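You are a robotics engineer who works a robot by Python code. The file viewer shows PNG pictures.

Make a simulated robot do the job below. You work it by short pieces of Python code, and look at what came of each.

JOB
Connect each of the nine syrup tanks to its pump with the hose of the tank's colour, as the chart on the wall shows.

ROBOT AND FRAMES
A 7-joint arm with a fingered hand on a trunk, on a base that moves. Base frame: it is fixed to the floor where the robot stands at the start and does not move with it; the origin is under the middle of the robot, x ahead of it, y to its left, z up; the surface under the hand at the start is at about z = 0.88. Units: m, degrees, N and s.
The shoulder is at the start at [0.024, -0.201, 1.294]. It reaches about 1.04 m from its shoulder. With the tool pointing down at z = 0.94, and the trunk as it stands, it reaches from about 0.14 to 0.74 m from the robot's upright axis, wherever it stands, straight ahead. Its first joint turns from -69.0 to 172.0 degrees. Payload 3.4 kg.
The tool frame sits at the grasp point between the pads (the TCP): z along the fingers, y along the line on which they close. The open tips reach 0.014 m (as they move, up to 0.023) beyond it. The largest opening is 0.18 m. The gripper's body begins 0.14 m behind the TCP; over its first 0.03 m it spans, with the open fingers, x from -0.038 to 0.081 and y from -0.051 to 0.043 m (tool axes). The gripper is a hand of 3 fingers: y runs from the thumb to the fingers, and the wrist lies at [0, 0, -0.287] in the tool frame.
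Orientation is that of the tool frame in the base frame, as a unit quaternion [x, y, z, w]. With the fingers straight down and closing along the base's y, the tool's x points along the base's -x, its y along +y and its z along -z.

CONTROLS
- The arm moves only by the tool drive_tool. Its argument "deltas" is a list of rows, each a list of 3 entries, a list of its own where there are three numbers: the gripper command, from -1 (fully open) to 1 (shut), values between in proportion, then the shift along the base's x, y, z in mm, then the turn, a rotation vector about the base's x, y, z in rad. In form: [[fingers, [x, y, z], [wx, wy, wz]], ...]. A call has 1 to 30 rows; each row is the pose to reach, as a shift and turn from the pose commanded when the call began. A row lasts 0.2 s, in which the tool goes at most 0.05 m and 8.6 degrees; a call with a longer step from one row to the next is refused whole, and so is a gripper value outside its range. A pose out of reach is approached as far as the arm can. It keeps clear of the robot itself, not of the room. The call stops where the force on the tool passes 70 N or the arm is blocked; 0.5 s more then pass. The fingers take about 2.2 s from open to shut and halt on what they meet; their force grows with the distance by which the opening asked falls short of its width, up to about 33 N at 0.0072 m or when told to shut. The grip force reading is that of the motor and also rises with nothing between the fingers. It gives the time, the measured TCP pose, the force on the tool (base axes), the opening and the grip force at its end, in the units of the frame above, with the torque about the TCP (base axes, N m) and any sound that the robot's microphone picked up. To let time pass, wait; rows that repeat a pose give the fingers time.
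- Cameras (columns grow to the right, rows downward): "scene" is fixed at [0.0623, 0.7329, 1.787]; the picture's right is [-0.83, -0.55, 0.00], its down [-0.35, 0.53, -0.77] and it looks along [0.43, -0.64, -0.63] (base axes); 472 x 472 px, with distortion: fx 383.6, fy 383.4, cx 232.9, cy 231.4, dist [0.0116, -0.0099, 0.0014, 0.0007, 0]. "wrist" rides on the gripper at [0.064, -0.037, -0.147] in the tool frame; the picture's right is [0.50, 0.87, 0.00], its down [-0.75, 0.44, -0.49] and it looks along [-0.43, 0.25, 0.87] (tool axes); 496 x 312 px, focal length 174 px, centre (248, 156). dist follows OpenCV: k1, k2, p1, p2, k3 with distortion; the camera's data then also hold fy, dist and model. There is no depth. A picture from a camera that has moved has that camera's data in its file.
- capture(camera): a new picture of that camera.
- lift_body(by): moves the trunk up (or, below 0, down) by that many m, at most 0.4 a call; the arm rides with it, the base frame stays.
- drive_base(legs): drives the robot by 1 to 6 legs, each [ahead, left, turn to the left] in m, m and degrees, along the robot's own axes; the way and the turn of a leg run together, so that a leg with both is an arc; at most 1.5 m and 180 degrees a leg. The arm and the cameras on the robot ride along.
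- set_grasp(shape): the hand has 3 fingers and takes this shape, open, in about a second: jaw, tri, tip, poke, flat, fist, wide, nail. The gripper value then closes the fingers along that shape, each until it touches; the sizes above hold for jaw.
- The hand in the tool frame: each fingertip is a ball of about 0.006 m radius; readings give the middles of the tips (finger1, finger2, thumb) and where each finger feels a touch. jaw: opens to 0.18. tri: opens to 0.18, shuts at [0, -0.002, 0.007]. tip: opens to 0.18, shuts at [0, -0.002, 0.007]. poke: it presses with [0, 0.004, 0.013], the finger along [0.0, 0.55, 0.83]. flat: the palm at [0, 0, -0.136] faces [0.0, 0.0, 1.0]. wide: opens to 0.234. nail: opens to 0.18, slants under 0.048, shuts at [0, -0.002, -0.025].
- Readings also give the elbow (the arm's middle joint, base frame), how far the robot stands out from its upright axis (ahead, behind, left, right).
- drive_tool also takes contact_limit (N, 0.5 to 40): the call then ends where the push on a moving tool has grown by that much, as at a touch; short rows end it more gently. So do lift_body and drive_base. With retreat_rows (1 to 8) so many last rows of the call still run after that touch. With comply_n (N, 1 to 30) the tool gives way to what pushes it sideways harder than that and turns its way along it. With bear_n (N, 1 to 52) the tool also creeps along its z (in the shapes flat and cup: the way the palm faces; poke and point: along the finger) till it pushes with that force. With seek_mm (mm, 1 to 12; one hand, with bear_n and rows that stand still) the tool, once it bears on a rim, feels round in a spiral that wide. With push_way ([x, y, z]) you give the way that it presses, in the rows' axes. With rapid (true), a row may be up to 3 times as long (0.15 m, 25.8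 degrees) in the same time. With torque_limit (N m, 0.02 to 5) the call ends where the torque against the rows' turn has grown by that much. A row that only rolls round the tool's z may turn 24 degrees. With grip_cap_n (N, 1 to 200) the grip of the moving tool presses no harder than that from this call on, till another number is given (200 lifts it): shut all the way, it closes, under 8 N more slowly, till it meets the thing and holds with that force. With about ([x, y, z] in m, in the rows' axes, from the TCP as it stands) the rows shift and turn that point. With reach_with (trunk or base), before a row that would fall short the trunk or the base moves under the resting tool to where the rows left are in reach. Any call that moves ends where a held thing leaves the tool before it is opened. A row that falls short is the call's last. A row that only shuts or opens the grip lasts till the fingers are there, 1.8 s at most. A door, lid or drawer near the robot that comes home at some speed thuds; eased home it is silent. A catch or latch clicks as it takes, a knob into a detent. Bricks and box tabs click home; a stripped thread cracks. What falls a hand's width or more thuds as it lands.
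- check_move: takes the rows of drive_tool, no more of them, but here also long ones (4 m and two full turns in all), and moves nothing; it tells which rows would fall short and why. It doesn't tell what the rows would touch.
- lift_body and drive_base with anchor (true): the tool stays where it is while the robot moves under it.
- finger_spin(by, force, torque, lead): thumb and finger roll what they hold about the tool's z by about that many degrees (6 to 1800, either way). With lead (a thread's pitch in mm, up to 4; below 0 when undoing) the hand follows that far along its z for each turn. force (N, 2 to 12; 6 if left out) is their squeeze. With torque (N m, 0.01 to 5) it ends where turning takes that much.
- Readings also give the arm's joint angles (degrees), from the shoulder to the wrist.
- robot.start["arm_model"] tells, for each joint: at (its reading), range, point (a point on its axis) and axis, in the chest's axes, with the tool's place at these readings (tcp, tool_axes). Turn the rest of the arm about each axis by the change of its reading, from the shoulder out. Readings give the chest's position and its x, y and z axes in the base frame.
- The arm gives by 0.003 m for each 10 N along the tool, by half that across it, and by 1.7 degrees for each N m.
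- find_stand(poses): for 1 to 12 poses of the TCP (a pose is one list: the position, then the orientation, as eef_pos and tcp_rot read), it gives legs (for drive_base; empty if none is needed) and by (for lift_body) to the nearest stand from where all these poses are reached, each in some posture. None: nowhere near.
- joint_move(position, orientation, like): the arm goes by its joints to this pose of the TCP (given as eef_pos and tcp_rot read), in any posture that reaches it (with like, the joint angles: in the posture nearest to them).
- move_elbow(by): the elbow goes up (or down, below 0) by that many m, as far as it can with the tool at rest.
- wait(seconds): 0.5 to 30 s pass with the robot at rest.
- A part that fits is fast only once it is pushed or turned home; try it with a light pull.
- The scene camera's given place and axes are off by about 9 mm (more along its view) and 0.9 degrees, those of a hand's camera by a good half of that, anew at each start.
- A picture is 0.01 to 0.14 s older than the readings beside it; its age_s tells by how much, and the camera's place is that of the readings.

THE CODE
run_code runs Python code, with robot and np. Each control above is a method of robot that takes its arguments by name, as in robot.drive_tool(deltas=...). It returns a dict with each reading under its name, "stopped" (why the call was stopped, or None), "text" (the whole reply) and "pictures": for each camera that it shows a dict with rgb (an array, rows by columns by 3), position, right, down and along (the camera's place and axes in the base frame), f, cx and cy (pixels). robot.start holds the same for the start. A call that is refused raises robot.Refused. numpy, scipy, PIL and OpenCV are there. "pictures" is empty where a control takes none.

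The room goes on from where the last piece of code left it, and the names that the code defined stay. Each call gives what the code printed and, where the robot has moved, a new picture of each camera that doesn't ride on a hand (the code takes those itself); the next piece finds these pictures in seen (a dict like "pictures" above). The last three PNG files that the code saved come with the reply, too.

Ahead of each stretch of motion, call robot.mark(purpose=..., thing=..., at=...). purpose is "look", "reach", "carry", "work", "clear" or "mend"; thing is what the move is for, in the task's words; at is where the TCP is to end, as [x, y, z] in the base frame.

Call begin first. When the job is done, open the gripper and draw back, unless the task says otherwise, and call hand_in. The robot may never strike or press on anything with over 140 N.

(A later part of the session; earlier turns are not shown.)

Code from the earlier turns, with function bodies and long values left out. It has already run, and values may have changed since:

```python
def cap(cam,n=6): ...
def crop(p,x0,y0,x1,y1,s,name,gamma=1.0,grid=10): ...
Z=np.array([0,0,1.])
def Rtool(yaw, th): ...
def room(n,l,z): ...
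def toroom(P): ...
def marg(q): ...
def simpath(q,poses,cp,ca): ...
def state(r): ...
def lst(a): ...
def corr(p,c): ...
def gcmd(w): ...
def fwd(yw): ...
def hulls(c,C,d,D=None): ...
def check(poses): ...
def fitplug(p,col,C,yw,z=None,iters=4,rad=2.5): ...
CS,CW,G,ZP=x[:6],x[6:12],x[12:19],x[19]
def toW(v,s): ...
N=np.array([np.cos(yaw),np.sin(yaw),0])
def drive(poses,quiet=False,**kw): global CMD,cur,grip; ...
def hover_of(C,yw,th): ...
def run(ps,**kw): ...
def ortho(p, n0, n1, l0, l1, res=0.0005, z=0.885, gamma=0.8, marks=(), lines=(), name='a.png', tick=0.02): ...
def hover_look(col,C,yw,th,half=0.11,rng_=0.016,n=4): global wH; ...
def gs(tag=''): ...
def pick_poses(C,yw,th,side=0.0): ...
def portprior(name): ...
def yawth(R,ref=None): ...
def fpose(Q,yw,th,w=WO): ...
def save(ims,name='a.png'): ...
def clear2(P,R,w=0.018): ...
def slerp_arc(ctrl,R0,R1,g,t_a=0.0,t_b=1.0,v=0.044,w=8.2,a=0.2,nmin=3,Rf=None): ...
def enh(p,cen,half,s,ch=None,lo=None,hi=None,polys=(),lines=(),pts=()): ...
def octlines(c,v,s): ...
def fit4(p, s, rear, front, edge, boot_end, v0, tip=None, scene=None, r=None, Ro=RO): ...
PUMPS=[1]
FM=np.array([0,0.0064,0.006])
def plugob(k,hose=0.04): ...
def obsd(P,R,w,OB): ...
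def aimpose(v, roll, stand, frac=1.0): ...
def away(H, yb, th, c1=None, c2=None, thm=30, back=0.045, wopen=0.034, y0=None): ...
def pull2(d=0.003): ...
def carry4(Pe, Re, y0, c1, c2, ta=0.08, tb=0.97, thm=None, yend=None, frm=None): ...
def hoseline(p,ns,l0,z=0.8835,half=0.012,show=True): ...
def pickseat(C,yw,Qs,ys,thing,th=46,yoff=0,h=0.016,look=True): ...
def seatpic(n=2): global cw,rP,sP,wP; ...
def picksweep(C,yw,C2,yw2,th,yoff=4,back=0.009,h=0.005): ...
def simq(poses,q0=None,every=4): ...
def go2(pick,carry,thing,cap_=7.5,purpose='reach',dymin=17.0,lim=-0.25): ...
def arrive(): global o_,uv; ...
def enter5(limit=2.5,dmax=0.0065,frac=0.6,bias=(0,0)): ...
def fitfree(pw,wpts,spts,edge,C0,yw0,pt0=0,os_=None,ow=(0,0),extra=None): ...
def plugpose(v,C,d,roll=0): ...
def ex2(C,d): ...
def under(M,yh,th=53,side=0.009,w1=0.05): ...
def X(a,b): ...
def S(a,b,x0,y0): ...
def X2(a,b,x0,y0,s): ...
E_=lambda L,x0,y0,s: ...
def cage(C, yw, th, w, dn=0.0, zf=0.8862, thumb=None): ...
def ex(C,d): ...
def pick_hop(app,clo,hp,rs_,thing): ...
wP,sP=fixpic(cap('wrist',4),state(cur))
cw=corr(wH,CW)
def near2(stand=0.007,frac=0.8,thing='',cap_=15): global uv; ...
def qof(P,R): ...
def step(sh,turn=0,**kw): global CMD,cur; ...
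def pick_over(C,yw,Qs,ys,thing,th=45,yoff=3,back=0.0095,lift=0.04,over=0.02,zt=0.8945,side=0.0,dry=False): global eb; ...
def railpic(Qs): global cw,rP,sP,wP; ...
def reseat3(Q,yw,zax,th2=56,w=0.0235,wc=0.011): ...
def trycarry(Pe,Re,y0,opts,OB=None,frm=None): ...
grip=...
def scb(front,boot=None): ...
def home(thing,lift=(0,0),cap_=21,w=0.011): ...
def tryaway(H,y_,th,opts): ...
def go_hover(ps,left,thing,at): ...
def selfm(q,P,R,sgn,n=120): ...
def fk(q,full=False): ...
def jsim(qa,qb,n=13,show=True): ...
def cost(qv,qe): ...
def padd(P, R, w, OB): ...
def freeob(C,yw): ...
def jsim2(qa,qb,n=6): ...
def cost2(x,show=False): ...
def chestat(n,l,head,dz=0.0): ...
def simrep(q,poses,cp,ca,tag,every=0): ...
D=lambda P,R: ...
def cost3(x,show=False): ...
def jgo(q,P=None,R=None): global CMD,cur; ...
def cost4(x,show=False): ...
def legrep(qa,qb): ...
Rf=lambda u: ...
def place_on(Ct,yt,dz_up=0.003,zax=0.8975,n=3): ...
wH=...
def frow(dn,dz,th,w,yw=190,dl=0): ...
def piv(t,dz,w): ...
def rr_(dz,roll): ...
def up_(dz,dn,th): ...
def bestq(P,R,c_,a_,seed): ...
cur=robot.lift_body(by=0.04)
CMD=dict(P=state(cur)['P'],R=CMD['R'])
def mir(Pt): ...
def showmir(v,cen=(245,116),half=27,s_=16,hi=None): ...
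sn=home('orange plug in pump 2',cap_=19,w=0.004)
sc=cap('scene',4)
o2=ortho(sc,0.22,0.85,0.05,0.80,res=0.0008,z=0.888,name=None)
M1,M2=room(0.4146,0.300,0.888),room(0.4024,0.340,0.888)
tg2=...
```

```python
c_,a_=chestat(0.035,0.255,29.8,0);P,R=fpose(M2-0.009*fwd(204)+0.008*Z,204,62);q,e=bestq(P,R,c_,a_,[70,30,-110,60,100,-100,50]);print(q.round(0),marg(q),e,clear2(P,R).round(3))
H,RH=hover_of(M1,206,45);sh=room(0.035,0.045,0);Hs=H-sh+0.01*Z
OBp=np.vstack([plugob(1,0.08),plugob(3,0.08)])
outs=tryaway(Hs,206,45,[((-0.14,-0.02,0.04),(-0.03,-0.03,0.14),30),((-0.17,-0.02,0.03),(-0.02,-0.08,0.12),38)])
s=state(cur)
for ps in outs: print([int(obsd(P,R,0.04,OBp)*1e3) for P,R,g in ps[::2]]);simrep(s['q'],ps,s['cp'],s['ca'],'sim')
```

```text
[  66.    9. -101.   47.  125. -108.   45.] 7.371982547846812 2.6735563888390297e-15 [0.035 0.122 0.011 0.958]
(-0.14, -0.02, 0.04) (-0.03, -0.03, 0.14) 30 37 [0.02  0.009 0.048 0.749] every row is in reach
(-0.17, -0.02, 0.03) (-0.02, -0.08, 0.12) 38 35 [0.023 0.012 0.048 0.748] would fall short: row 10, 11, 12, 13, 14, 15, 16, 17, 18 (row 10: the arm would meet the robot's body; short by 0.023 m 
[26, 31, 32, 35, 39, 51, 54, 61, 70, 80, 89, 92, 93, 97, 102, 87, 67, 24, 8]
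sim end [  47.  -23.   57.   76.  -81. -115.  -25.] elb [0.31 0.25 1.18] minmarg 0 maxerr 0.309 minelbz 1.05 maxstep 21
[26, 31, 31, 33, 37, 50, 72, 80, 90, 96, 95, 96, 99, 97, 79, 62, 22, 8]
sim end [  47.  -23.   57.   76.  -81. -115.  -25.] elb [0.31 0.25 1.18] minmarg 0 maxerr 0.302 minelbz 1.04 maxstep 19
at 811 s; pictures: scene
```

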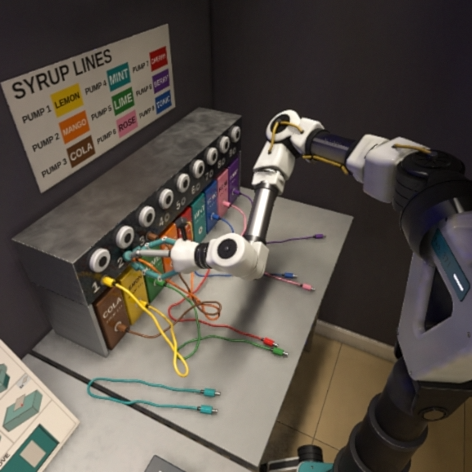

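```python
res=[]
for c1 in[(-0.14,-0.02,0.02),(-0.16,-0.08,0.0),(-0.12,-0.10,0.0)]:
  for c2 in[(-0.02,-0.12,0.10),(0.0,-0.2,0.08)]:
    for thm in(10,22):
        ps=away(Hs,206,45,c1=room(*c1),c2=room(*c2),thm=thm);out=simpath(s['q'],[(P,R) for P,R,g in ps[::2]],s['cp'],s['ca']);Q=np.array([o[0] for o in out])
        ez=min(toroom(s['cp']+s['ca']@fk(q_,True)[2][3])[2] for q_ in Q)
        print(c1,c2,thm,len(ps),Q[-1].round(0),'marg %.0f err %.3f elbz %.2f'%(min(marg(q_) for q_ in Q),max(o[1] for o in out),ez),np.array([clear2(P,R,0.04) for P,R,g in ps[6:]]).min(0)[:3].round(3),round(min(obsd(P,R,0.04,OBp) for P,R,g in ps[::2]),3))
```

```text
(-0.14, -0.02, 0.02) (-0.02, -0.12, 0.1) 10 44 [  76.   28. -102.   86.  117.  -92.   59.] marg 0 err 0.082 elbz 1.26 [0.035 0.019 0.048] 0.01
(-0.14, -0.02, 0.02) (-0.02, -0.12, 0.1) 22 39 [  76.   27. -103.   85.  119.  -92.   59.] marg 0 err 0.129 elbz 1.24 [0.041 0.025 0.048] 0.008
(-0.14, -0.02, 0.02) (0.0, -0.2, 0.08) 10 44 [  75.   28. -101.   86.  117.  -93.   59.] marg 0 err 0.079 elbz 1.26 [0.034 0.019 0.048] 0.01
(-0.14, -0.02, 0.02) (0.0, -0.2, 0.08) 22 39 [  76.   27. -103.   85.  118.  -92.   59.] marg 0 err 0.121 elbz 1.24 [0.041 0.024 0.048] 0.008
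(-0.16, -0.08, 0.0) (-0.02, -0.12, 0.1) 10 44 [  75.   28. -102.   86.  117.  -92.   59.] marg 0 err 0.086 elbz 1.26 [0.037 0.022 0.048] 0.01
(-0.16, -0.08, 0.0) (-0.02, -0.12, 0.1) 22 39 [  76.   27. -103.   85.  119.  -92.   59.] marg 0 err 0.140 elbz 1.24 [0.044 0.029 0.048] 0.008
(-0.16, -0.08, 0.0) (0.0, -0.2, 0.08) 10 44 [  75.   28. -101.   86.  117.  -93.   59.] marg 0 err 0.081 elbz 1.26 [0.037 0.022 0.048] 0.01
(-0.16, -0.08, 0.0) (0.0, -0.2, 0.08) 22 39 [  76.   27. -103.   85.  118.  -92.   59.] marg 0 err 0.128 elbz 1.24 [0.044 0.029 0.048] 0.008
(-0.12, -0.1, 0.0) (-0.02, -0.12, 0.1) 10 44 [  75.   28. -102.   86.  117.  -92.   59.] marg 0 err 0.066 elbz 1.27 [0.032 0.018 0.048] 0.009
(-0.12, -0.1, 0.0) (-0.02, -0.12, 0.1) 22 39 [  76.   27. -103.   85.  119.  -92.   59.] marg 0 err 0.107 elbz 1.25 [0.037 0.023 0.048] 0.006
(-0.12, -0.1, 0.0) (0.0, -0.2, 0.08) 10 44 [  75.   28. -101.   86.  117.  -93.   59.] marg 0 err 0.060 elbz 1.27 [0.032 0.018 0.048] 0.0
(-0.12, -0.1, 0.0) (0.0, -0.2, 0.08) 22 39 [  76.   27. -102.   85.  118.  -92.   59.] marg 0 err 0.098 elbz 1.25 [0.037 0.023 0.048] -0.001
at 811 s; pictures: none, as the robot has not moved
```

```python
def simopt(ps,tag):
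    s=state(cur);out=simpath(s['q'],[(P,R) for P,R,g in ps[::2]],s['cp'],s['ca']);Q=np.array([o[0] for o in out]);k=int(np.argmax([o[1] for o in out]))
    ez=min(toroom(s['cp']+s['ca']@fk(q_,True)[2][3])[2] for q_ in Q)
    print(tag,len(ps),Q[-1].round(0),'marg %.0f err %.3f elbz %.2f'%(min(marg(q_) for q_ in Q),out[k][1],ez),Q[k].round(0) if out[k][1]>0.002 else '',np.array([clear2(P,R,0.04) for P,R,g in ps[6:]]).min(0)[:3].round(3))
for c1 in[(-0.16,-0.05,-0.02),(-0.14,-0.12,-0.04)]:
  for c2 in[(0.0,-0.2,0.03),(0.04,-0.12,0.04)]:
    for thm in(5,15):
        ps=away(Hs,206,45,c1=room(*c1),c2=room(*c2),thm=thm);simopt(ps,(c1,c2,thm))
```

```text
((-0.16, -0.05, -0.02), (0.0, -0.2, 0.03), 5) 45 [  74.   28. -100.   85.  116.  -94.   60.] marg 0 err 0.073 elbz 1.25 [  65.   45.  -98.  133.   21. -115.  -82.] [0.036 0.024 0.048]
((-0.16, -0.05, -0.02), (0.0, -0.2, 0.03), 15) 42 [  75.   28. -101.   86.  117.  -93.   59.] marg 0 err 0.100 elbz 1.24 [  60.   43.  -95.  133.   16. -115.  -80.] [0.04  0.027 0.048]
((-0.16, -0.05, -0.02), (0.04, -0.12, 0.04), 5) 45 [  74.   28. -100.   85.  117.  -93.   60.] marg 0 err 0.071 elbz 1.25 [  66.   43.  -98.  131.   22. -115.  -82.] [0.036 0.023 0.048]
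((-0.16, -0.05, -0.02), (0.04, -0.12, 0.04), 15) 42 [  75.   28. -102.   86.  117.  -92.   59.] marg 0 err 0.098 elbz 1.24 [  61.   42.  -96.  131.   17. -115.  -80.] [0.039 0.027 0.048]
((-0.14, -0.12, -0.04), (0.0, -0.2, 0.03), 5) 45 [ 74.  28. -99.  85. 116. -94.  60.] marg 0 err 0.049 elbz 1.26 [  60.   49.  -94.  133.   15. -115.  -86.] [0.033 0.023 0.048]
((-0.14, -0.12, -0.04), (0.0, -0.2, 0.03), 15) 42 [  75.   28. -101.   86.  116.  -93.   59.] marg 0 err 0.069 elbz 1.25 [  56.   48.  -92.  132.   11. -115.  -84.] [0.037 0.026 0.048]
((-0.14, -0.12, -0.04), (0.04, -0.12, 0.04), 5) 45 [  74.   28. -100.   85.  116.  -94.   60.] marg 0 err 0.049 elbz 1.26 [  61.   48.  -94.  131.   16. -115.  -86.] [0.033 0.022 0.048]
((-0.14, -0.12, -0.04), (0.04, -0.12, 0.04), 15) 42 [  75.   28. -101.   86.  117.  -93.   59.] marg 0 err 0.070 elbz 1.25 [  57.   47.  -93.  131.   12. -115.  -83.] [0.036 0.026 0.048]
at 811 s; pictures: none, as the robot has not moved
```

```python
outs=tryaway(Hs,206,45,[((-0.17,0.025,0.02),(0.0,-0.16,0.06),15),((-0.16,0.025,0.03),(-0.01,-0.12,0.10),20)])
ps=outs[0];print([toroom(P).round(3).tolist() for P,R,g in ps[::4]]);simopt(ps,'0')
t=check(ps[::-1][::2][::-1]).split('\nfing')[0]
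if 'every' in t:
    robot.mark(purpose='clear',thing='orange plug in pump 2',at=lst(ps[8][0]));r=run(ps[:3])
    robot.mark(purpose='reach',thing='mint plug',at=lst(H));r=run(ps[3:27],contact_limit=None) if False else run(ps[3:27])
```

```text
(-0.17, 0.025, 0.02) (0.0, -0.16, 0.06) 15 42 [0.02  0.011 0.048 0.753] every row is in reach
(-0.16, 0.025, 0.03) (-0.01, -0.12, 0.1) 20 40 [0.02  0.011 0.048 0.753] every row is in reach
[[0.687, 0.173, 1.123], [0.669, 0.173, 1.128], [0.62, 0.177, 1.128], [0.57, 0.175, 1.119], [0.525, 0.17, 1.101], [0.487, 0.167, 1.078], [0.455, 0.167, 1.051], [0.43, 0.174, 1.022], [0.412, 0.193, 0.993], [0.402, 0.225, 0.967], [0.399, 0.259, 0.95]]
0 42 [  76.   28. -102.   86.  117.  -92.   59.] marg 0 err 0.109 elbz 1.24 [  74.   38. -105.  133.   31. -115.  -69.] [0.042 0.026 0.048]
t=813.2 room [0.6762 0.1713 1.1257] err [ 0.3 -1.  -1.3] F [-0.5 -0.3  0.1] w 0.0354 gf 0.0 q [  80   58 -123  127  -11  -86 -102] elb [ 0.41 -0.18  1.36]  
t=818.8 room [0.442  0.1684 1.0351] err [ 0.6 -1.1 -1.5] F [ 0.6  0.6 -0.2] w 0.06 gf 0.0 q [  95   47 -113  134   83  -88   18] elb [ 0.45 -0.11  1.43]
at 819 s; pictures: scene
```

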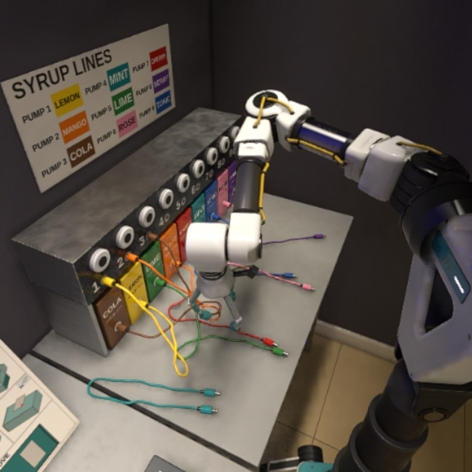

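```python
r=run(ps[27:]);step(sh)
a=hover_look('m',M1,205,45,half=0.12,rng_=0.008);am1=a
a2=fitplug(wH,'m',M2,205);print(toroom(a2[0]),a2[1:3])
```

```text
t=822.5 room [0.399  0.2607 0.9489] err [-0.3 -0.4 -0.8] F [ 0.3  0.2 -0.2] w 0.066 gf 0.0 q [  78   27 -105   85  120  -91   59] elb [0.47 0.02 1.33]  
t=823.7 room [0.4368 0.3018 0.9489] err [ 2.4 -1.4 -0.4] F [-0.8  0.3 -0.1] w 0.066 gf 0.1 q [  78   27 -105   85  120  -91   59] elb [0.51 0.06 1.33]  
[-0.0028, 0.2583, 30.0] [0.037 0.256 0.   ]
(array([0.3666, 0.3594, 0.8881]), np.float64(205.74502733436015), 47) [0.417  0.2995 0.8881]
[0.4039 0.3393 0.8881] (np.float64(207.11785429638863), 32)
at 824 s; pictures: scene, a.png
```

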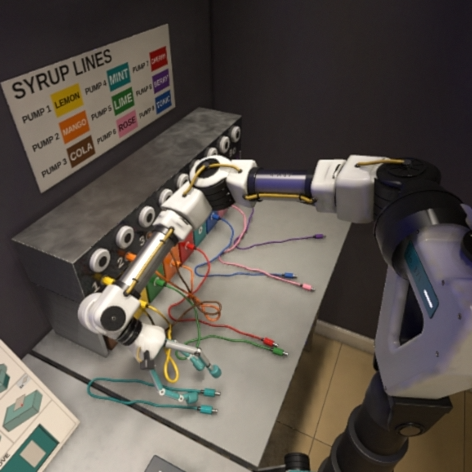

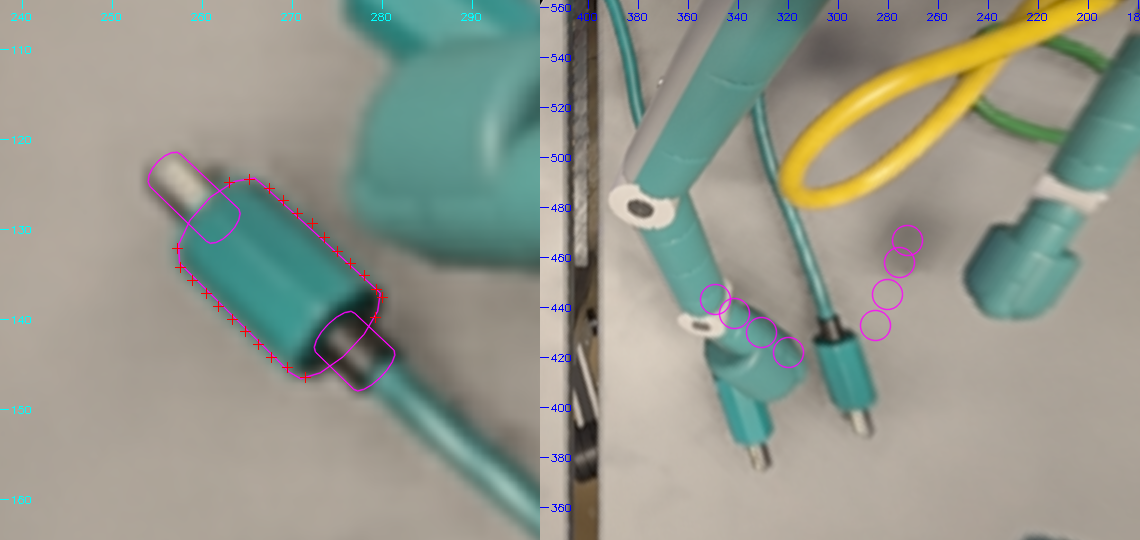

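```python
Cp=a2[0].copy();yp=205.5;Qs=Cp-0.010*fwd(yp)
pick_over(am1[0],am1[1],Qs,yp,'mint plug',th=45,yoff=1.0,back=0.008,lift=0.024,over=0.002,zt=0.9055)
```

```text
6 0.044 every row is in reach
t=826.4 room [0.424  0.3037 0.8949] err [1.9 1.4 2.7] F [ 1.6 -0.3  5.9] w 0.024 gf 7.7 q [  72   24 -106   81  116  -88   56] elb [0.5  0.08 1.29]  
      touch [[0.0077, 0.0042, 0.0041], [-0.0092, 0.0052, 0.0044], [0.0006, -0.0128, 0.0088]] tips [[0.0124, 0.0044, 0.0053], [-0.013, 0.0052, 0.0052], [-0.0002, -0.0139, 0.0052]]
   closed F y 4.8 halfx 12.7  T y -13.9  dy 18.7 dz -0.0 gf 7.7 touch [True, True, True]  W [0.888  0.8876 0.9011]
contact z [1.  0.2 9.8]
t=828.2 room [0.4126 0.3437 0.9152] err [-0.5  0.4 -0.1] F [ 0.4  0.  -0.3] w 0.0189 gf 7.5 q [  72   17 -104   71  122  -94   56] elb [0.49 0.12 1.29]  
      touch [[0.0082, 0.0047, 0.0066], [-0.0089, 0.0064, 0.0058], [0.0006, -0.0051, 0.0084]] tips [[0.0122, 0.005, 0.0054], [-0.013, 0.0052, 0.0062], [-0.0004, -0.0099, 0.0049]]
   on hose F y 5.1 halfx 12.6  T y -9.9  dy 15.0 dz -0.9 gf 7.5 touch [True, True, True]  W [0.9078 0.9073 0.9198]
[19.3 18.6 25.8]
finger mid [0.4115 0.3429 0.9076]
at 829 s; pictures: scene, a.png
```

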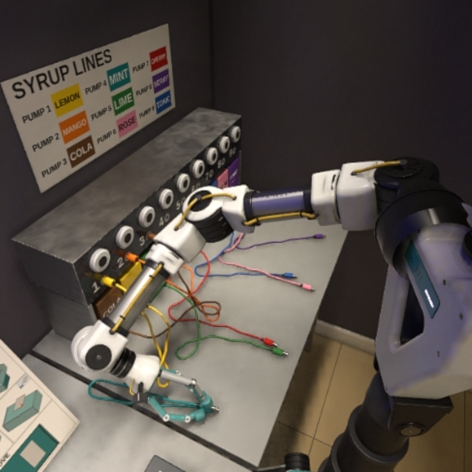

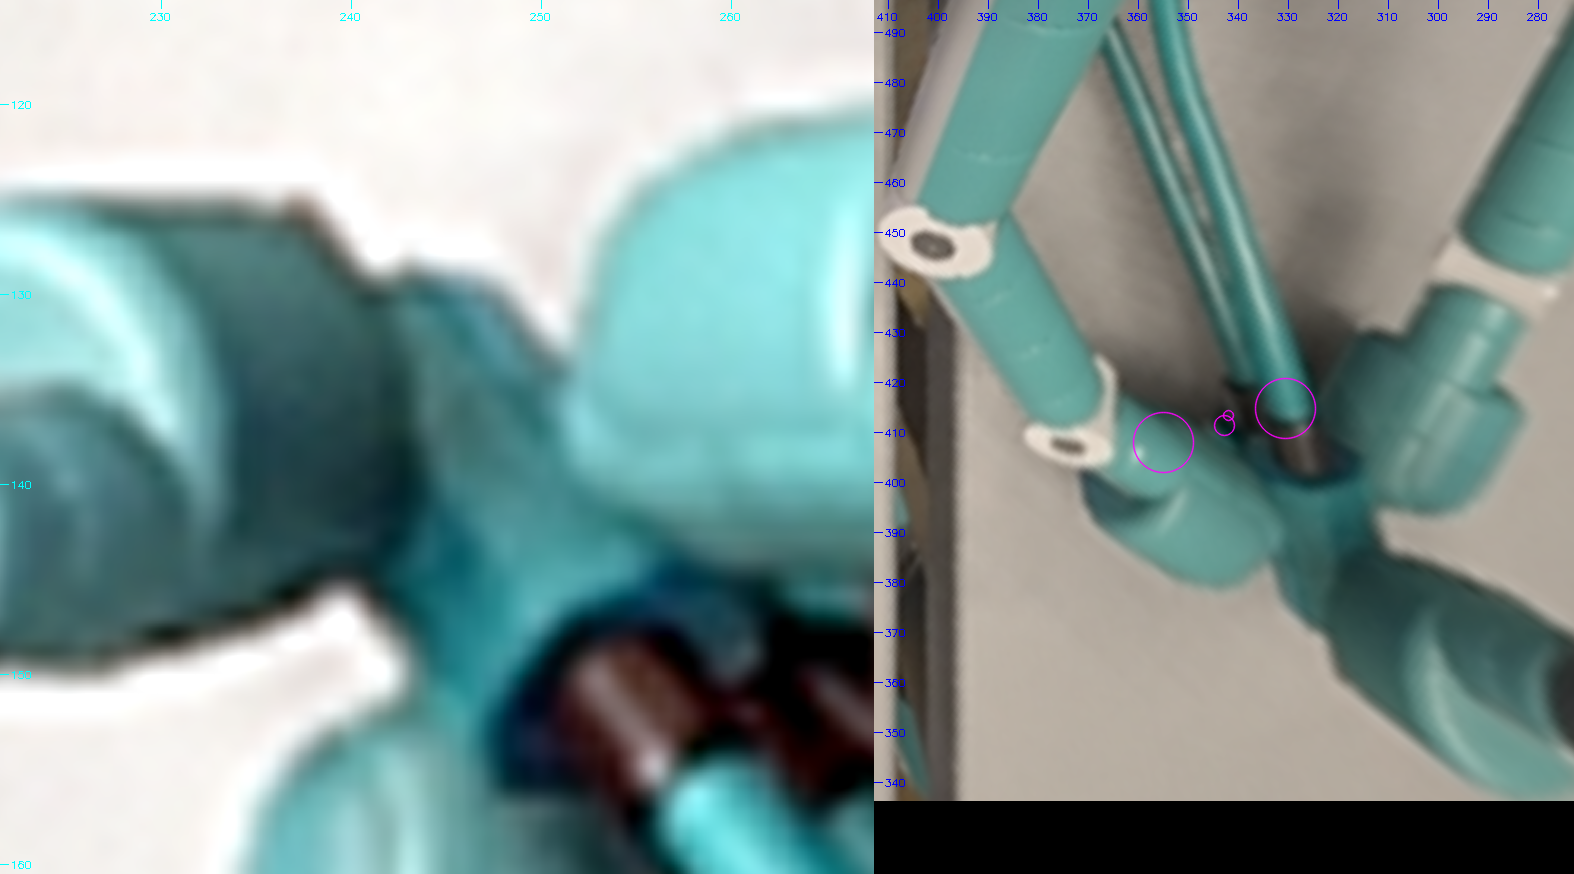

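```python
port=portprior('mint')
v=fit4(wP,sP,{0:X(492,780),1:X(490,715),2:X(560,610),3:X(665,565)},{3:X(415,265),4:X(495,280)},[X(375,615),X(410,665),X(540,335)],X(700,775),np.array([0,0.0,0.012,53,0,0.]))
C_,d_=toW(v,sP);print(toroom(C_).round(4),toroom(d_).round(3),np.degrees(np.arctan2(d_[1],d_[0]))%360)
q=dict(wP);q['rgb']=255*(wP['rgb']/255)**0.6
save([enh(q,(250,143),27,16,lines=octlines(cw,v,sP),polys=hulls(cw,C_,d_)[1:]+hulls(cw,Cp,fwd(yp))),enh(q,(250,143),27,16)])
```

```text
v [ -0.0013   0.0012   0.0128  50.132    1.4768 -87.2545] sd [0.5 0.3 1.3 1.4 1.1 2.4] 
res [ 0.5  0.2 -0.3 -0.3 -0.2  0.7  0.1 -0.9  0.2 -0.5  0.   0.1 -0.7 -0.3 -0.2  0.4  0.4 -0.1  0.7  0.1 -0.3]
along [-7.8 -8.   1. ] above [ 1.8  1.1 13.6] side [ 12.5 -12.7  -0.3] tip px [235.3 127. ] dir [-0.964 -0.265  0.012] tip rel [-325.9  517.6  -33.7]
[0.4038 0.3401 0.9063] [-0.964 -0.265  0.012] 204.1041984960019
at 829 s; pictures: a.png
```

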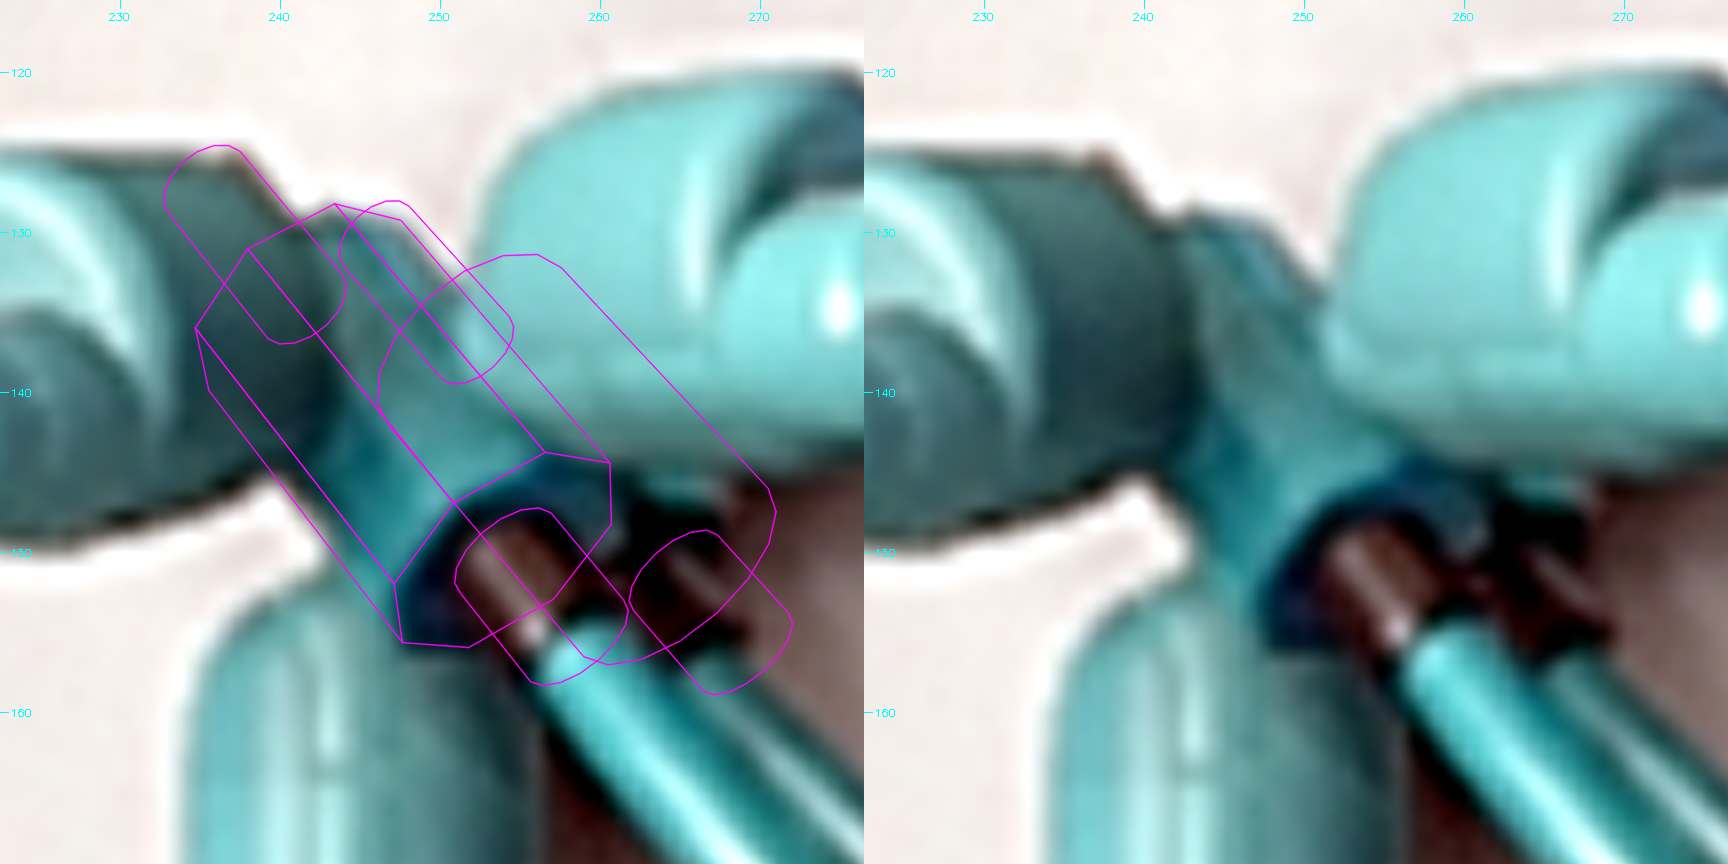

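```python
def pushrows(yw,lat,dz_end,th0,th1,fw=0.002,along=0.0,yw0=None):
    F0=CMD['P']+CMD['R']@FM;out=[];yw0=yw if yw0 is None else yw0
    for i,(t,u) in enumerate([(0.08,0.0),(0.25,0.15),(0.45,0.45),(0.66,0.72),(0.86,0.92),(1,1),(1,1)]):
        k=min(1,0.7+0.3*i);R=Rtool(yw0+(yw-yw0)*k,th0+(th1-th0)*u)
        out.append((F0+k*(lat*fwd(yw-90)+along*fwd(yw))+fw*u*fwd(yw)+dz_end*t*Z-R@FM,R,gcmd(0.006)))
    return out
ps=pushrows(206.5,-0.002,-0.0168,51,64,yw0=205.5);print(check(ps).split('\nfing')[0],clear2(*ps[-1][:2]).round(3),toroom(ps[-1][0]+ps[-1][1]@FM).round(4))
robot.mark(purpose='carry',thing='mint plug, rested on its mate to deepen the grip',at=lst(ps[-1][0]))
r=drive(ps,grip_cap_n=3,contact_limit=14);gs('pushed');railpic(Cp)
```

```text
every row is in reach [0.043 0.143 0.001 0.96 ] [0.4112 0.3406 0.8897]
t=830.6 room [0.4164 0.3439 0.9049] err [0.2 0.5 1.2] F [ 1.3 -1.3  5.4] w 0.0183 gf 3.2 q [  64    5 -101   41  124 -111   42] elb [0.45 0.2  1.24] STOP stopped in row 7: the force on the tool changed by as much as was asked; th 
      touch [[0.0077, 0.0028, 0.0052], [-0.0089, 0.0043, 0.0081], [0.0004, -0.0132, 0.0087]] tips [[0.0097, 0.0067, 0.0071], [-0.0142, 0.0042, 0.0078], [-0.0005, -0.0168, 0.0064]]
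   pushed F y 5.5 halfx 12.0  T y -16.8  dy 22.2 dz -1.0 gf 3.2 touch [True, True, True]  W [0.8957 0.8977 0.9171]
finger mid [0.413  0.3404 0.8967]
at 831 s; pictures: scene, a.png
```

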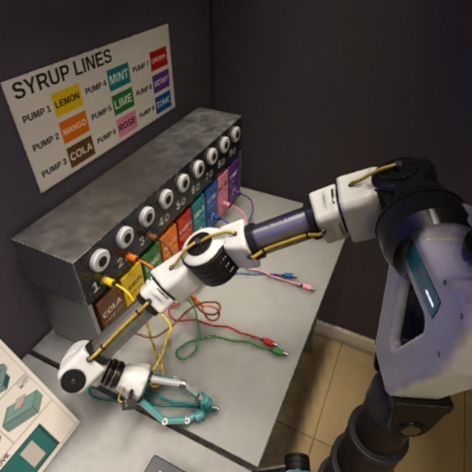

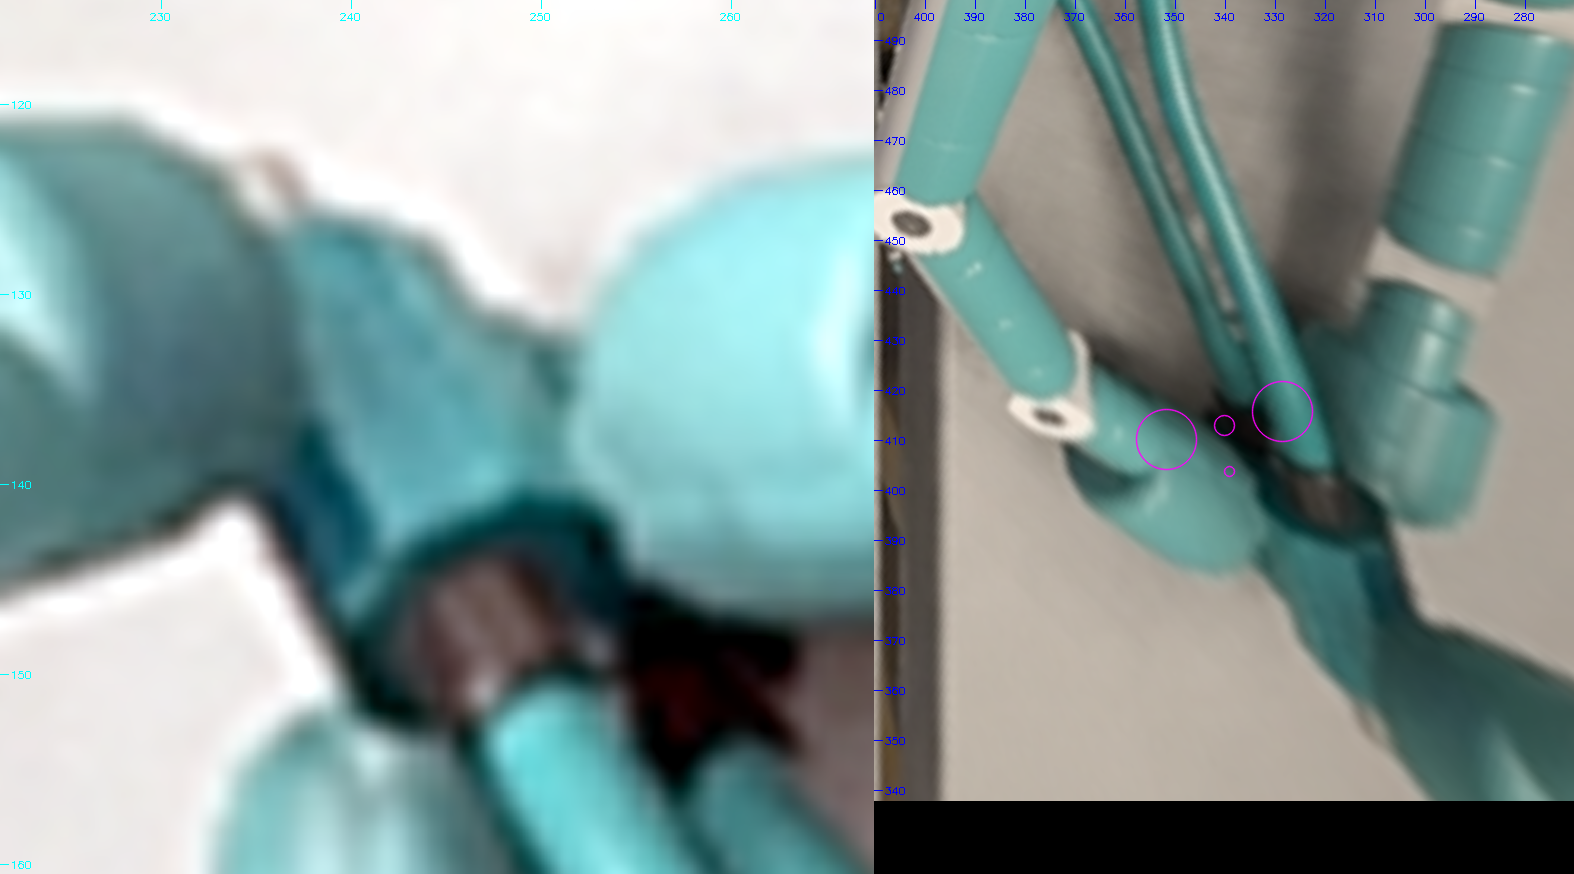

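```python
v=fit4(wP,sP,{0:X(360,710),1:X(345,635),2:X(400,545),3:X(510,497),4:X(605,505)},{2:X(285,232),3:X(345,212),4:X(425,235)},[X(255,505),X(290,570),X(325,635),X(455,280)],X(545,712),np.array([0,-0.005,0.014,63,0,0.]))
C_,d_=toW(v,sP);print(toroom(C_).round(4),toroom(d_).round(3),np.degrees(np.arctan2(d_[1],d_[0]))%360)
q=dict(wP);q['rgb']=255*(wP['rgb']/255)**0.6
save([enh(q,(250,143),27,16,lines=octlines(cw,v,sP),polys=hulls(cw,C_,d_)[1:]+hulls(cw,Cp,fwd(yp))),enh(q,(250,143),27,16)])
```

```text
v [ -0.0026  -0.0042   0.017   60.4228   4.0237 -87.11  ] sd [0.5 0.3 1.3 1.  0.9 1.6] 
res [-0.2 -0.2 -1.  -0.5  0.4 -0.7  1.2 -0.7  0.9  1.3 -5.4  1.9  1.1 -1.1  2.3 -0.  -0.1 -0.3 -0.5 -1.7 -0.2  0.5  0.1  2.5  0.2  0.4]
along [-13.2 -13.1  -3. ] above [-4.6 -2.8 16.2] side [ 12.1 -11.9   1.1] tip px [234.5 124.3] dir [-0.97  -0.237  0.051] tip rel [-329.   513.8  -38. ]
[0.4009 0.3355 0.9011] [-0.97  -0.237  0.051] 202.45984669978623
at 831 s; pictures: a.png
```

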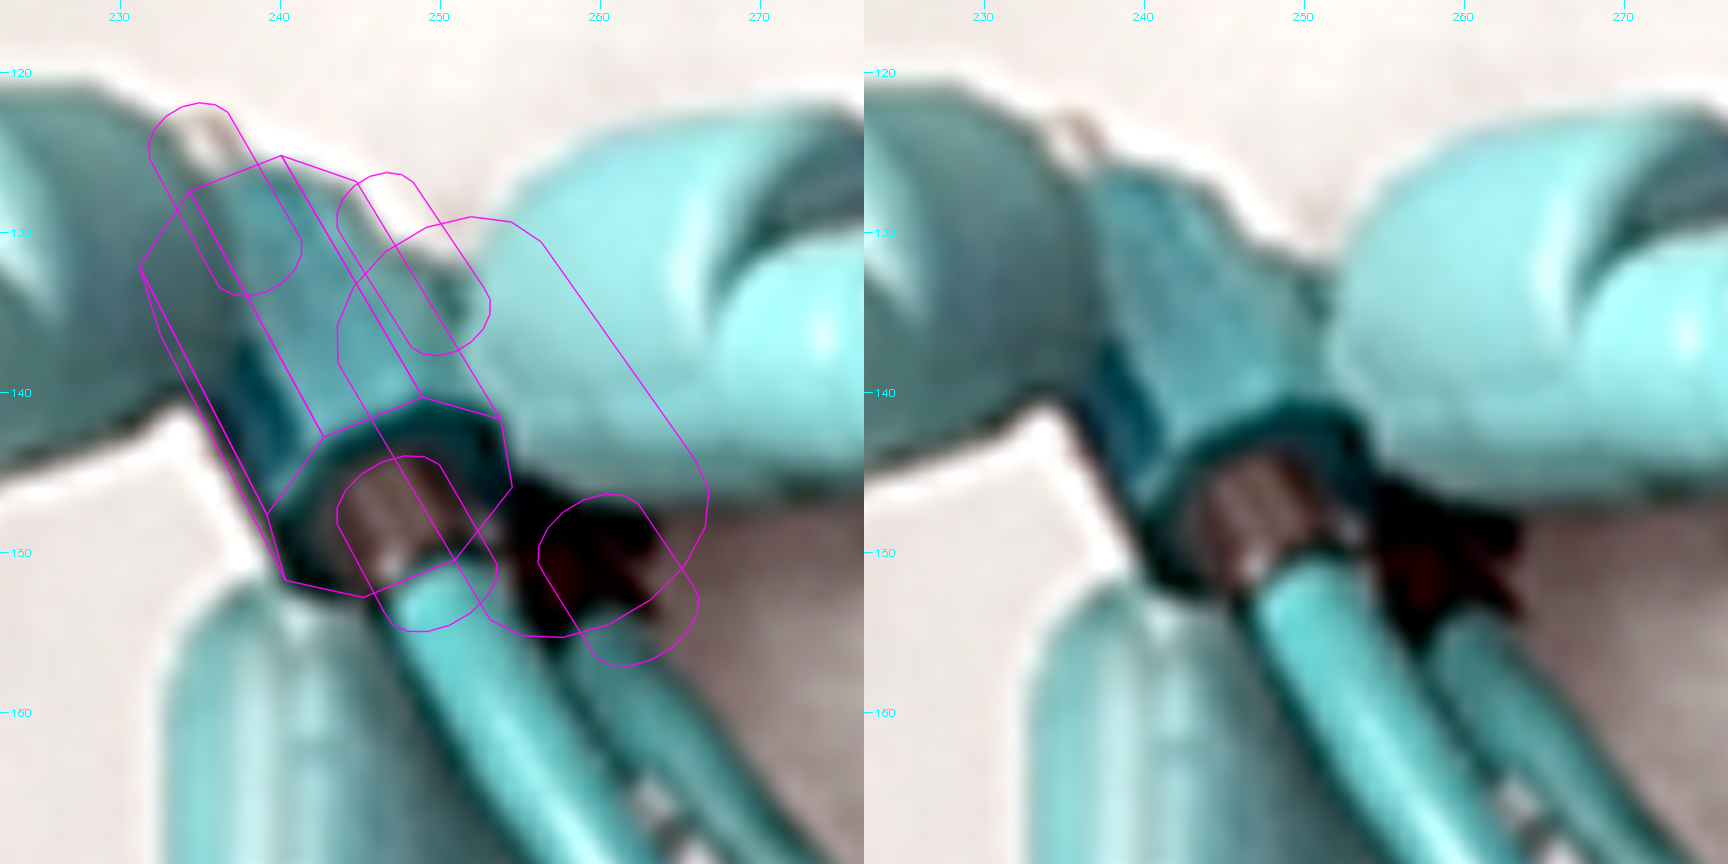

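```python
def liftrows(yw,th0,dn=0.0,dl=0.0,h=0.03,dth=-6):
    P,R=CMD['P'].copy(),CMD['R'];F0=P+R@FM;out=[(P-0.001*Z,R,gcmd(0.005)),(P+0.001*Z,R,gcmd(0.005))]
    for t in(0.22,0.6,0.9,1.0):
        R1=Rtool(yw,th0+dth*t);out.append((F0+room(dn*t*t,dl*t*t,h*t)-R1@FM,R1,gcmd(0.005)))
    return out
robot.mark(purpose='carry',thing='mint plug to the mint tank',at=lst(portprior('mint')-0.04*N))
r=drive(liftrows(206.5,64,dn=-0.012,dl=-0.004,h=0.035,dth=-8),grip_cap_n=8);gs('lifted');railpic(Cp)
```

```text
t=832.5 room [0.4032 0.3389 0.9403] err [ 0.1 -0.1  1.3] F [-0.1  0.5 -1.5] w 0.0176 gf 7.9 q [  72   18 -102   72  125  -98   56] elb [0.49 0.12 1.29]  
      touch [[0.0064, 0.0044, 0.0046], [-0.0077, 0.0046, 0.0047], [-0.0008, -0.0102, 0.0073]] tips [[0.0095, 0.0079, 0.0061], [-0.0099, 0.0054, 0.0063], [0.0, -0.0133, 0.0065]]
   lifted F y 6.7 halfx 9.7  T y -13.3  dy 19.9 dz 0.3 gf 7.9 touch [True, True, True]  W [0.9303 0.9323 0.9475]
finger mid [0.402  0.3383 0.9313]
at 833 s; pictures: scene, a.png
```

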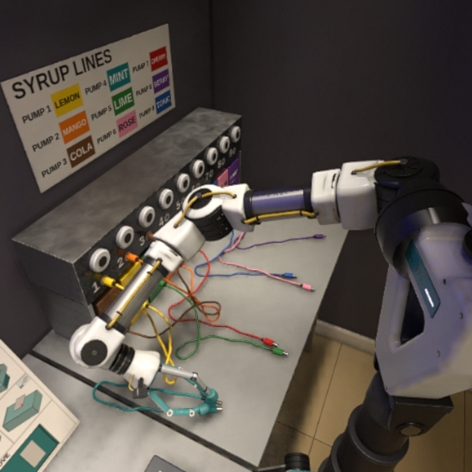

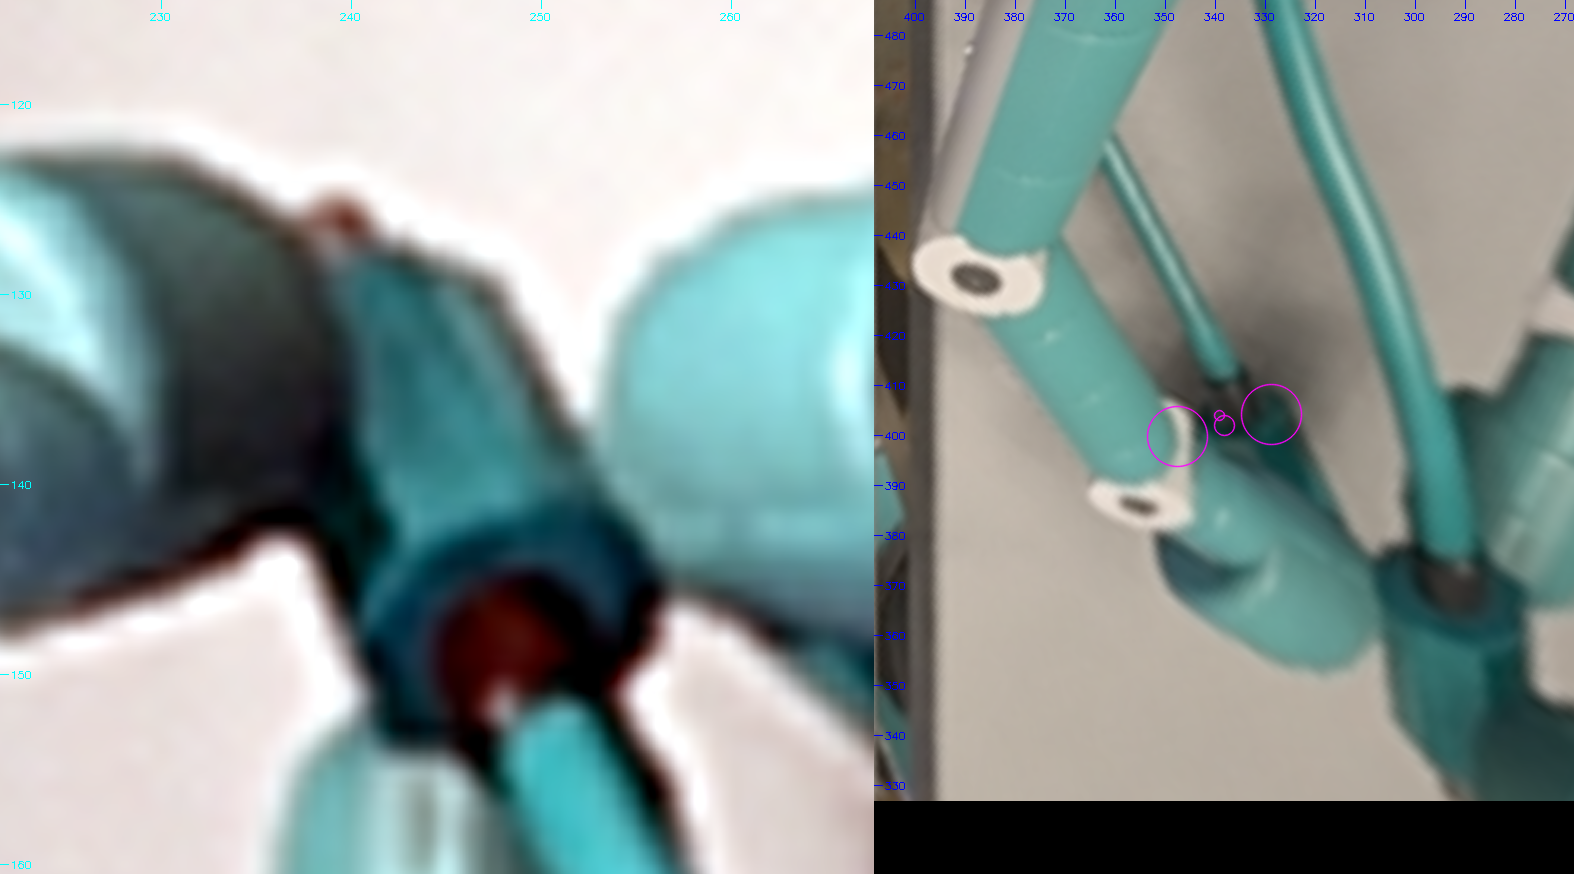

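```python
v=fit4(wP,sP,{0:X(375,740),1:X(365,620),2:X(420,548),3:X(545,505),4:X(630,520)},{3:X(385,243),4:X(495,280)},[X(315,570),X(345,640),X(545,375),X(585,445),X(660,590)],X(560,735),np.array([0,-0.004,0.013,64,0,0.]))
def midcarry(P1,y1,th1,c1,c2,thm,ta=0.05,frm=None):
    frm=frm or dict(P=CMD['P'],R=CMD['R'],g=grip);P0,R0=frm['P'].copy(),frm['R'];y0,t0=yawth(R0,250)
    Rf=lambda u:Rtool(y0+(y1-y0)*u,(1-u)**2*t0+2*u*(1-u)*(2*thm-(t0+th1)/2)+u*u*th1)
    return slerp_arc([P0,P0+c1,P1+c2,P1],R0,Rf(1),frm['g'],ta,1.0,v=0.044,w=8.2,a=0.2,Rf=Rf)
sh=room(-0.045,-0.05,0);frm=dict(P=CMD['P']+sh,R=CMD['R'],g=grip);c_,a_=chestat(0.037-0.045,0.256-0.05,30.0)
Pe,Re=aimpose(v,0,0.018);print(np.round(yawth(Re,370)),clear2(Pe+0.0315*N,Re).round(4))
for P1,y1,th1 in[(room(0.40,-0.27,1.14),300,38),(room(0.42,-0.27,1.12),290,32)]:
    m1=midcarry(P1,y1,th1,room(-0.02,-0.03,0.2),room(-0.05,0.25,0.03),32,frm=frm)
    q=simrep(state(cur)['q'],m1,c_,a_,'leg1 %d'%len(m1))
    m2=carry4(Pe,Re,y1,room(0.06,-0.02,-0.02),room(-0.10,-0.03,0.08),0.0,0.9,None,frm=dict(P=m1[-1][0],R=m1[-1][1],g=grip));simrep(q,m2,c_,a_,'leg2 %d'%len(m2))
```

```text
v [ -0.0019  -0.0021   0.0138  67.3463  -0.0266 -90.5528] sd [0.6 0.3 1.5 1.  0.9 1.6] 
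res [ 1.1 -0.9 -1.   2.3 -0.1 -0.6 -0.6 -1.1  1.2  0.9  1.2 -0.1 -0.8 -0.2 -0.8 -0.4 -0.3 -0.6  0.5  0.3 -0.7  0.5  0.4 -0.   0.8]
along [-10.9  -9.8  -2.4] above [-6.3 -4.1 13.1] side [10.2 -9.2  0.7] tip px [237.6 127.7] dir [-0.931 -0.296 -0.213] tip rel [-337.   509.7  -11.9]
[369.  67.] [0.0065 0.1317 0.0459 0.3788]
leg1 22 end [ 65. 118. -94. 144.  43. -93. -47.] elb [ 0.08 -0.35  1.48] minmarg 0 maxerr 0.101 minelbz 1.29 maxstep 15
leg2 12 end [ 28.  85. -95.  93. -56. -50. -21.] elb [ 0.25 -0.32  1.36] minmarg 0 maxerr 0.086 minelbz 1.36 maxstep 12
leg1 22 end [ 67. 112. -90. 144.  55. -94. -42.] elb [ 0.12 -0.35  1.46] minmarg 0 maxerr 0.039 minelbz 1.29 maxstep 13
leg2 14 end [ 25.  85. -92.  93. -56. -50. -21.] elb [ 0.25 -0.32  1.36] minmarg 0 maxerr 0.007 minelbz 1.36 maxstep 11
at 833 s; pictures: none, as the robot has not moved
```

```python
OBp=np.vstack([plugob(1,0.08),plugob(2,0.08),plugob(3,0.08)])
for P1,y1,th1 in[(room(0.39,-0.28,1.12),250,45),(room(0.40,-0.30,1.10),262,42)]:
    m1=midcarry(P1,y1,th1,room(-0.04,-0.03,0.2),room(-0.05,0.25,0.04),40,frm=frm)
    q=simrep(state(cur)['q'],m1,c_,a_,'leg1 %d'%len(m1));print(min(obsd(P,R,0.018,OBp) for P,R,g in m1).round(3),np.array([clear2(P,R) for P,R,g in m1]).min(0).round(3))
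    m2=carry4(Pe,Re,y1,room(0.10,-0.03,-0.03),room(-0.09,-0.04,0.07),0.0,0.92,38,frm=dict(P=m1[-1][0],R=m1[-1][1],g=grip));simrep(q,m2,c_,a_,'leg2 %d'%len(m2))
```

```text
leg1 22 end [  65.   96.  -85.  130.   76. -115.   -5.] elb [ 0.22 -0.33  1.43] minmarg 0 maxerr 0.057 minelbz 1.29 maxstep 11
0.033 [0.072 0.08  0.046 0.354]
leg2 23 end [ 14.  85. -80.  93. -56. -49. -22.] elb [ 0.24 -0.32  1.36] minmarg 0 maxerr 0.016 minelbz 1.36 maxstep 13
leg1 23 end [  62.  101.  -88.  133.   64. -109.  -16.] elb [ 0.19 -0.34  1.44] minmarg 0 maxerr 0.030 minelbz 1.29 maxstep 10
0.033 [0.072 0.08  0.045 0.332]
leg2 21 end [ 20.  85. -86.  93. -56. -50. -21.] elb [ 0.25 -0.32  1.36] minmarg 8 maxerr 0.000 minelbz 1.36 maxstep 13
at 833 s; pictures: none, as the robot has not moved
```

```python
robot.mark(purpose='carry',thing='mint plug to the mint tank',at=lst(Pe))
step(sh);gs('stepped')
for P1,y1,th1,thm in[(room(0.40,-0.30,1.10),262,42,38),(room(0.41,-0.30,1.09),262,36,32),(room(0.43,-0.30,1.07),265,32,28)]:
    m1=midcarry(P1,y1,th1,room(-0.03,-0.03,0.19),room(-0.05,0.25,0.04),thm);t=check(m1).split('\nfing')[0];print(t[:200])
    if 'every' in t:
        r=run(m1);gs('mid');break
sc=cap('scene',2);cs=corr(sc,CS);save([crop(sc,60,170,380,440,4.5,None,0.9,grid=20)])
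```

```text
t=834.8 room [0.358  0.2874 0.9398] err [-0.6 -0.3  0.2] F [-0.9 -0.3 -0.4] w 0.0176 gf 7.6 q [  72   18 -102   71  125  -98   56] elb [0.44 0.07 1.29]  
      touch [[0.0062, 0.0047, 0.005], [-0.0071, 0.0042, 0.0063], [-0.0007, -0.0097, 0.0075]] tips [[0.0095, 0.0079, 0.0061], [-0.0093, 0.007, 0.0072], [0.0, -0.0133, 0.0065]]
[-0.041, 0.197, 30.2] [-0.011  0.201  0.   ]
   stepped F y 7.5 halfx 9.4  T y -13.3  dy 20.8 dz -0.2 gf 7.6 touch [True, True, True]  W [0.9298 0.93   0.947 ]
would fall short: row 18, 19, 20, 21, 22, 23 (row 18: joint 3, 6 at its end (1 is at the shoulder); short by 0.031 m and 2.0 degrees; another posture of the arm reaches the last pose; with reach_with 
every row is in reach
t=840.5 room [ 0.4099 -0.3019  1.0887] err [-0.1 -1.9 -1.3] F [-0.9 -0.4 -0.1] w 0.0164 gf 8.4 q [  89  103 -108  133   64 -109  -21] elb [ 0.17 -0.35  1.41]  
      touch [[0.0062, 0.0054, 0.0068], [-0.0066, 0.0039, 0.0065], [0.0001, -0.0102, 0.0067]] tips [[0.0095, 0.0075, 0.0072], [-0.0094, 0.0069, 0.007], [0.0, -0.0133, 0.0065]]
   mid F y 7.2 halfx 9.4  T y -13.3  dy 20.5 dz -0.6 gf 8.4 touch [True, True, True]  W [1.0784 1.0791 1.091 ]
at 841 s; pictures: scene, a.png
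```

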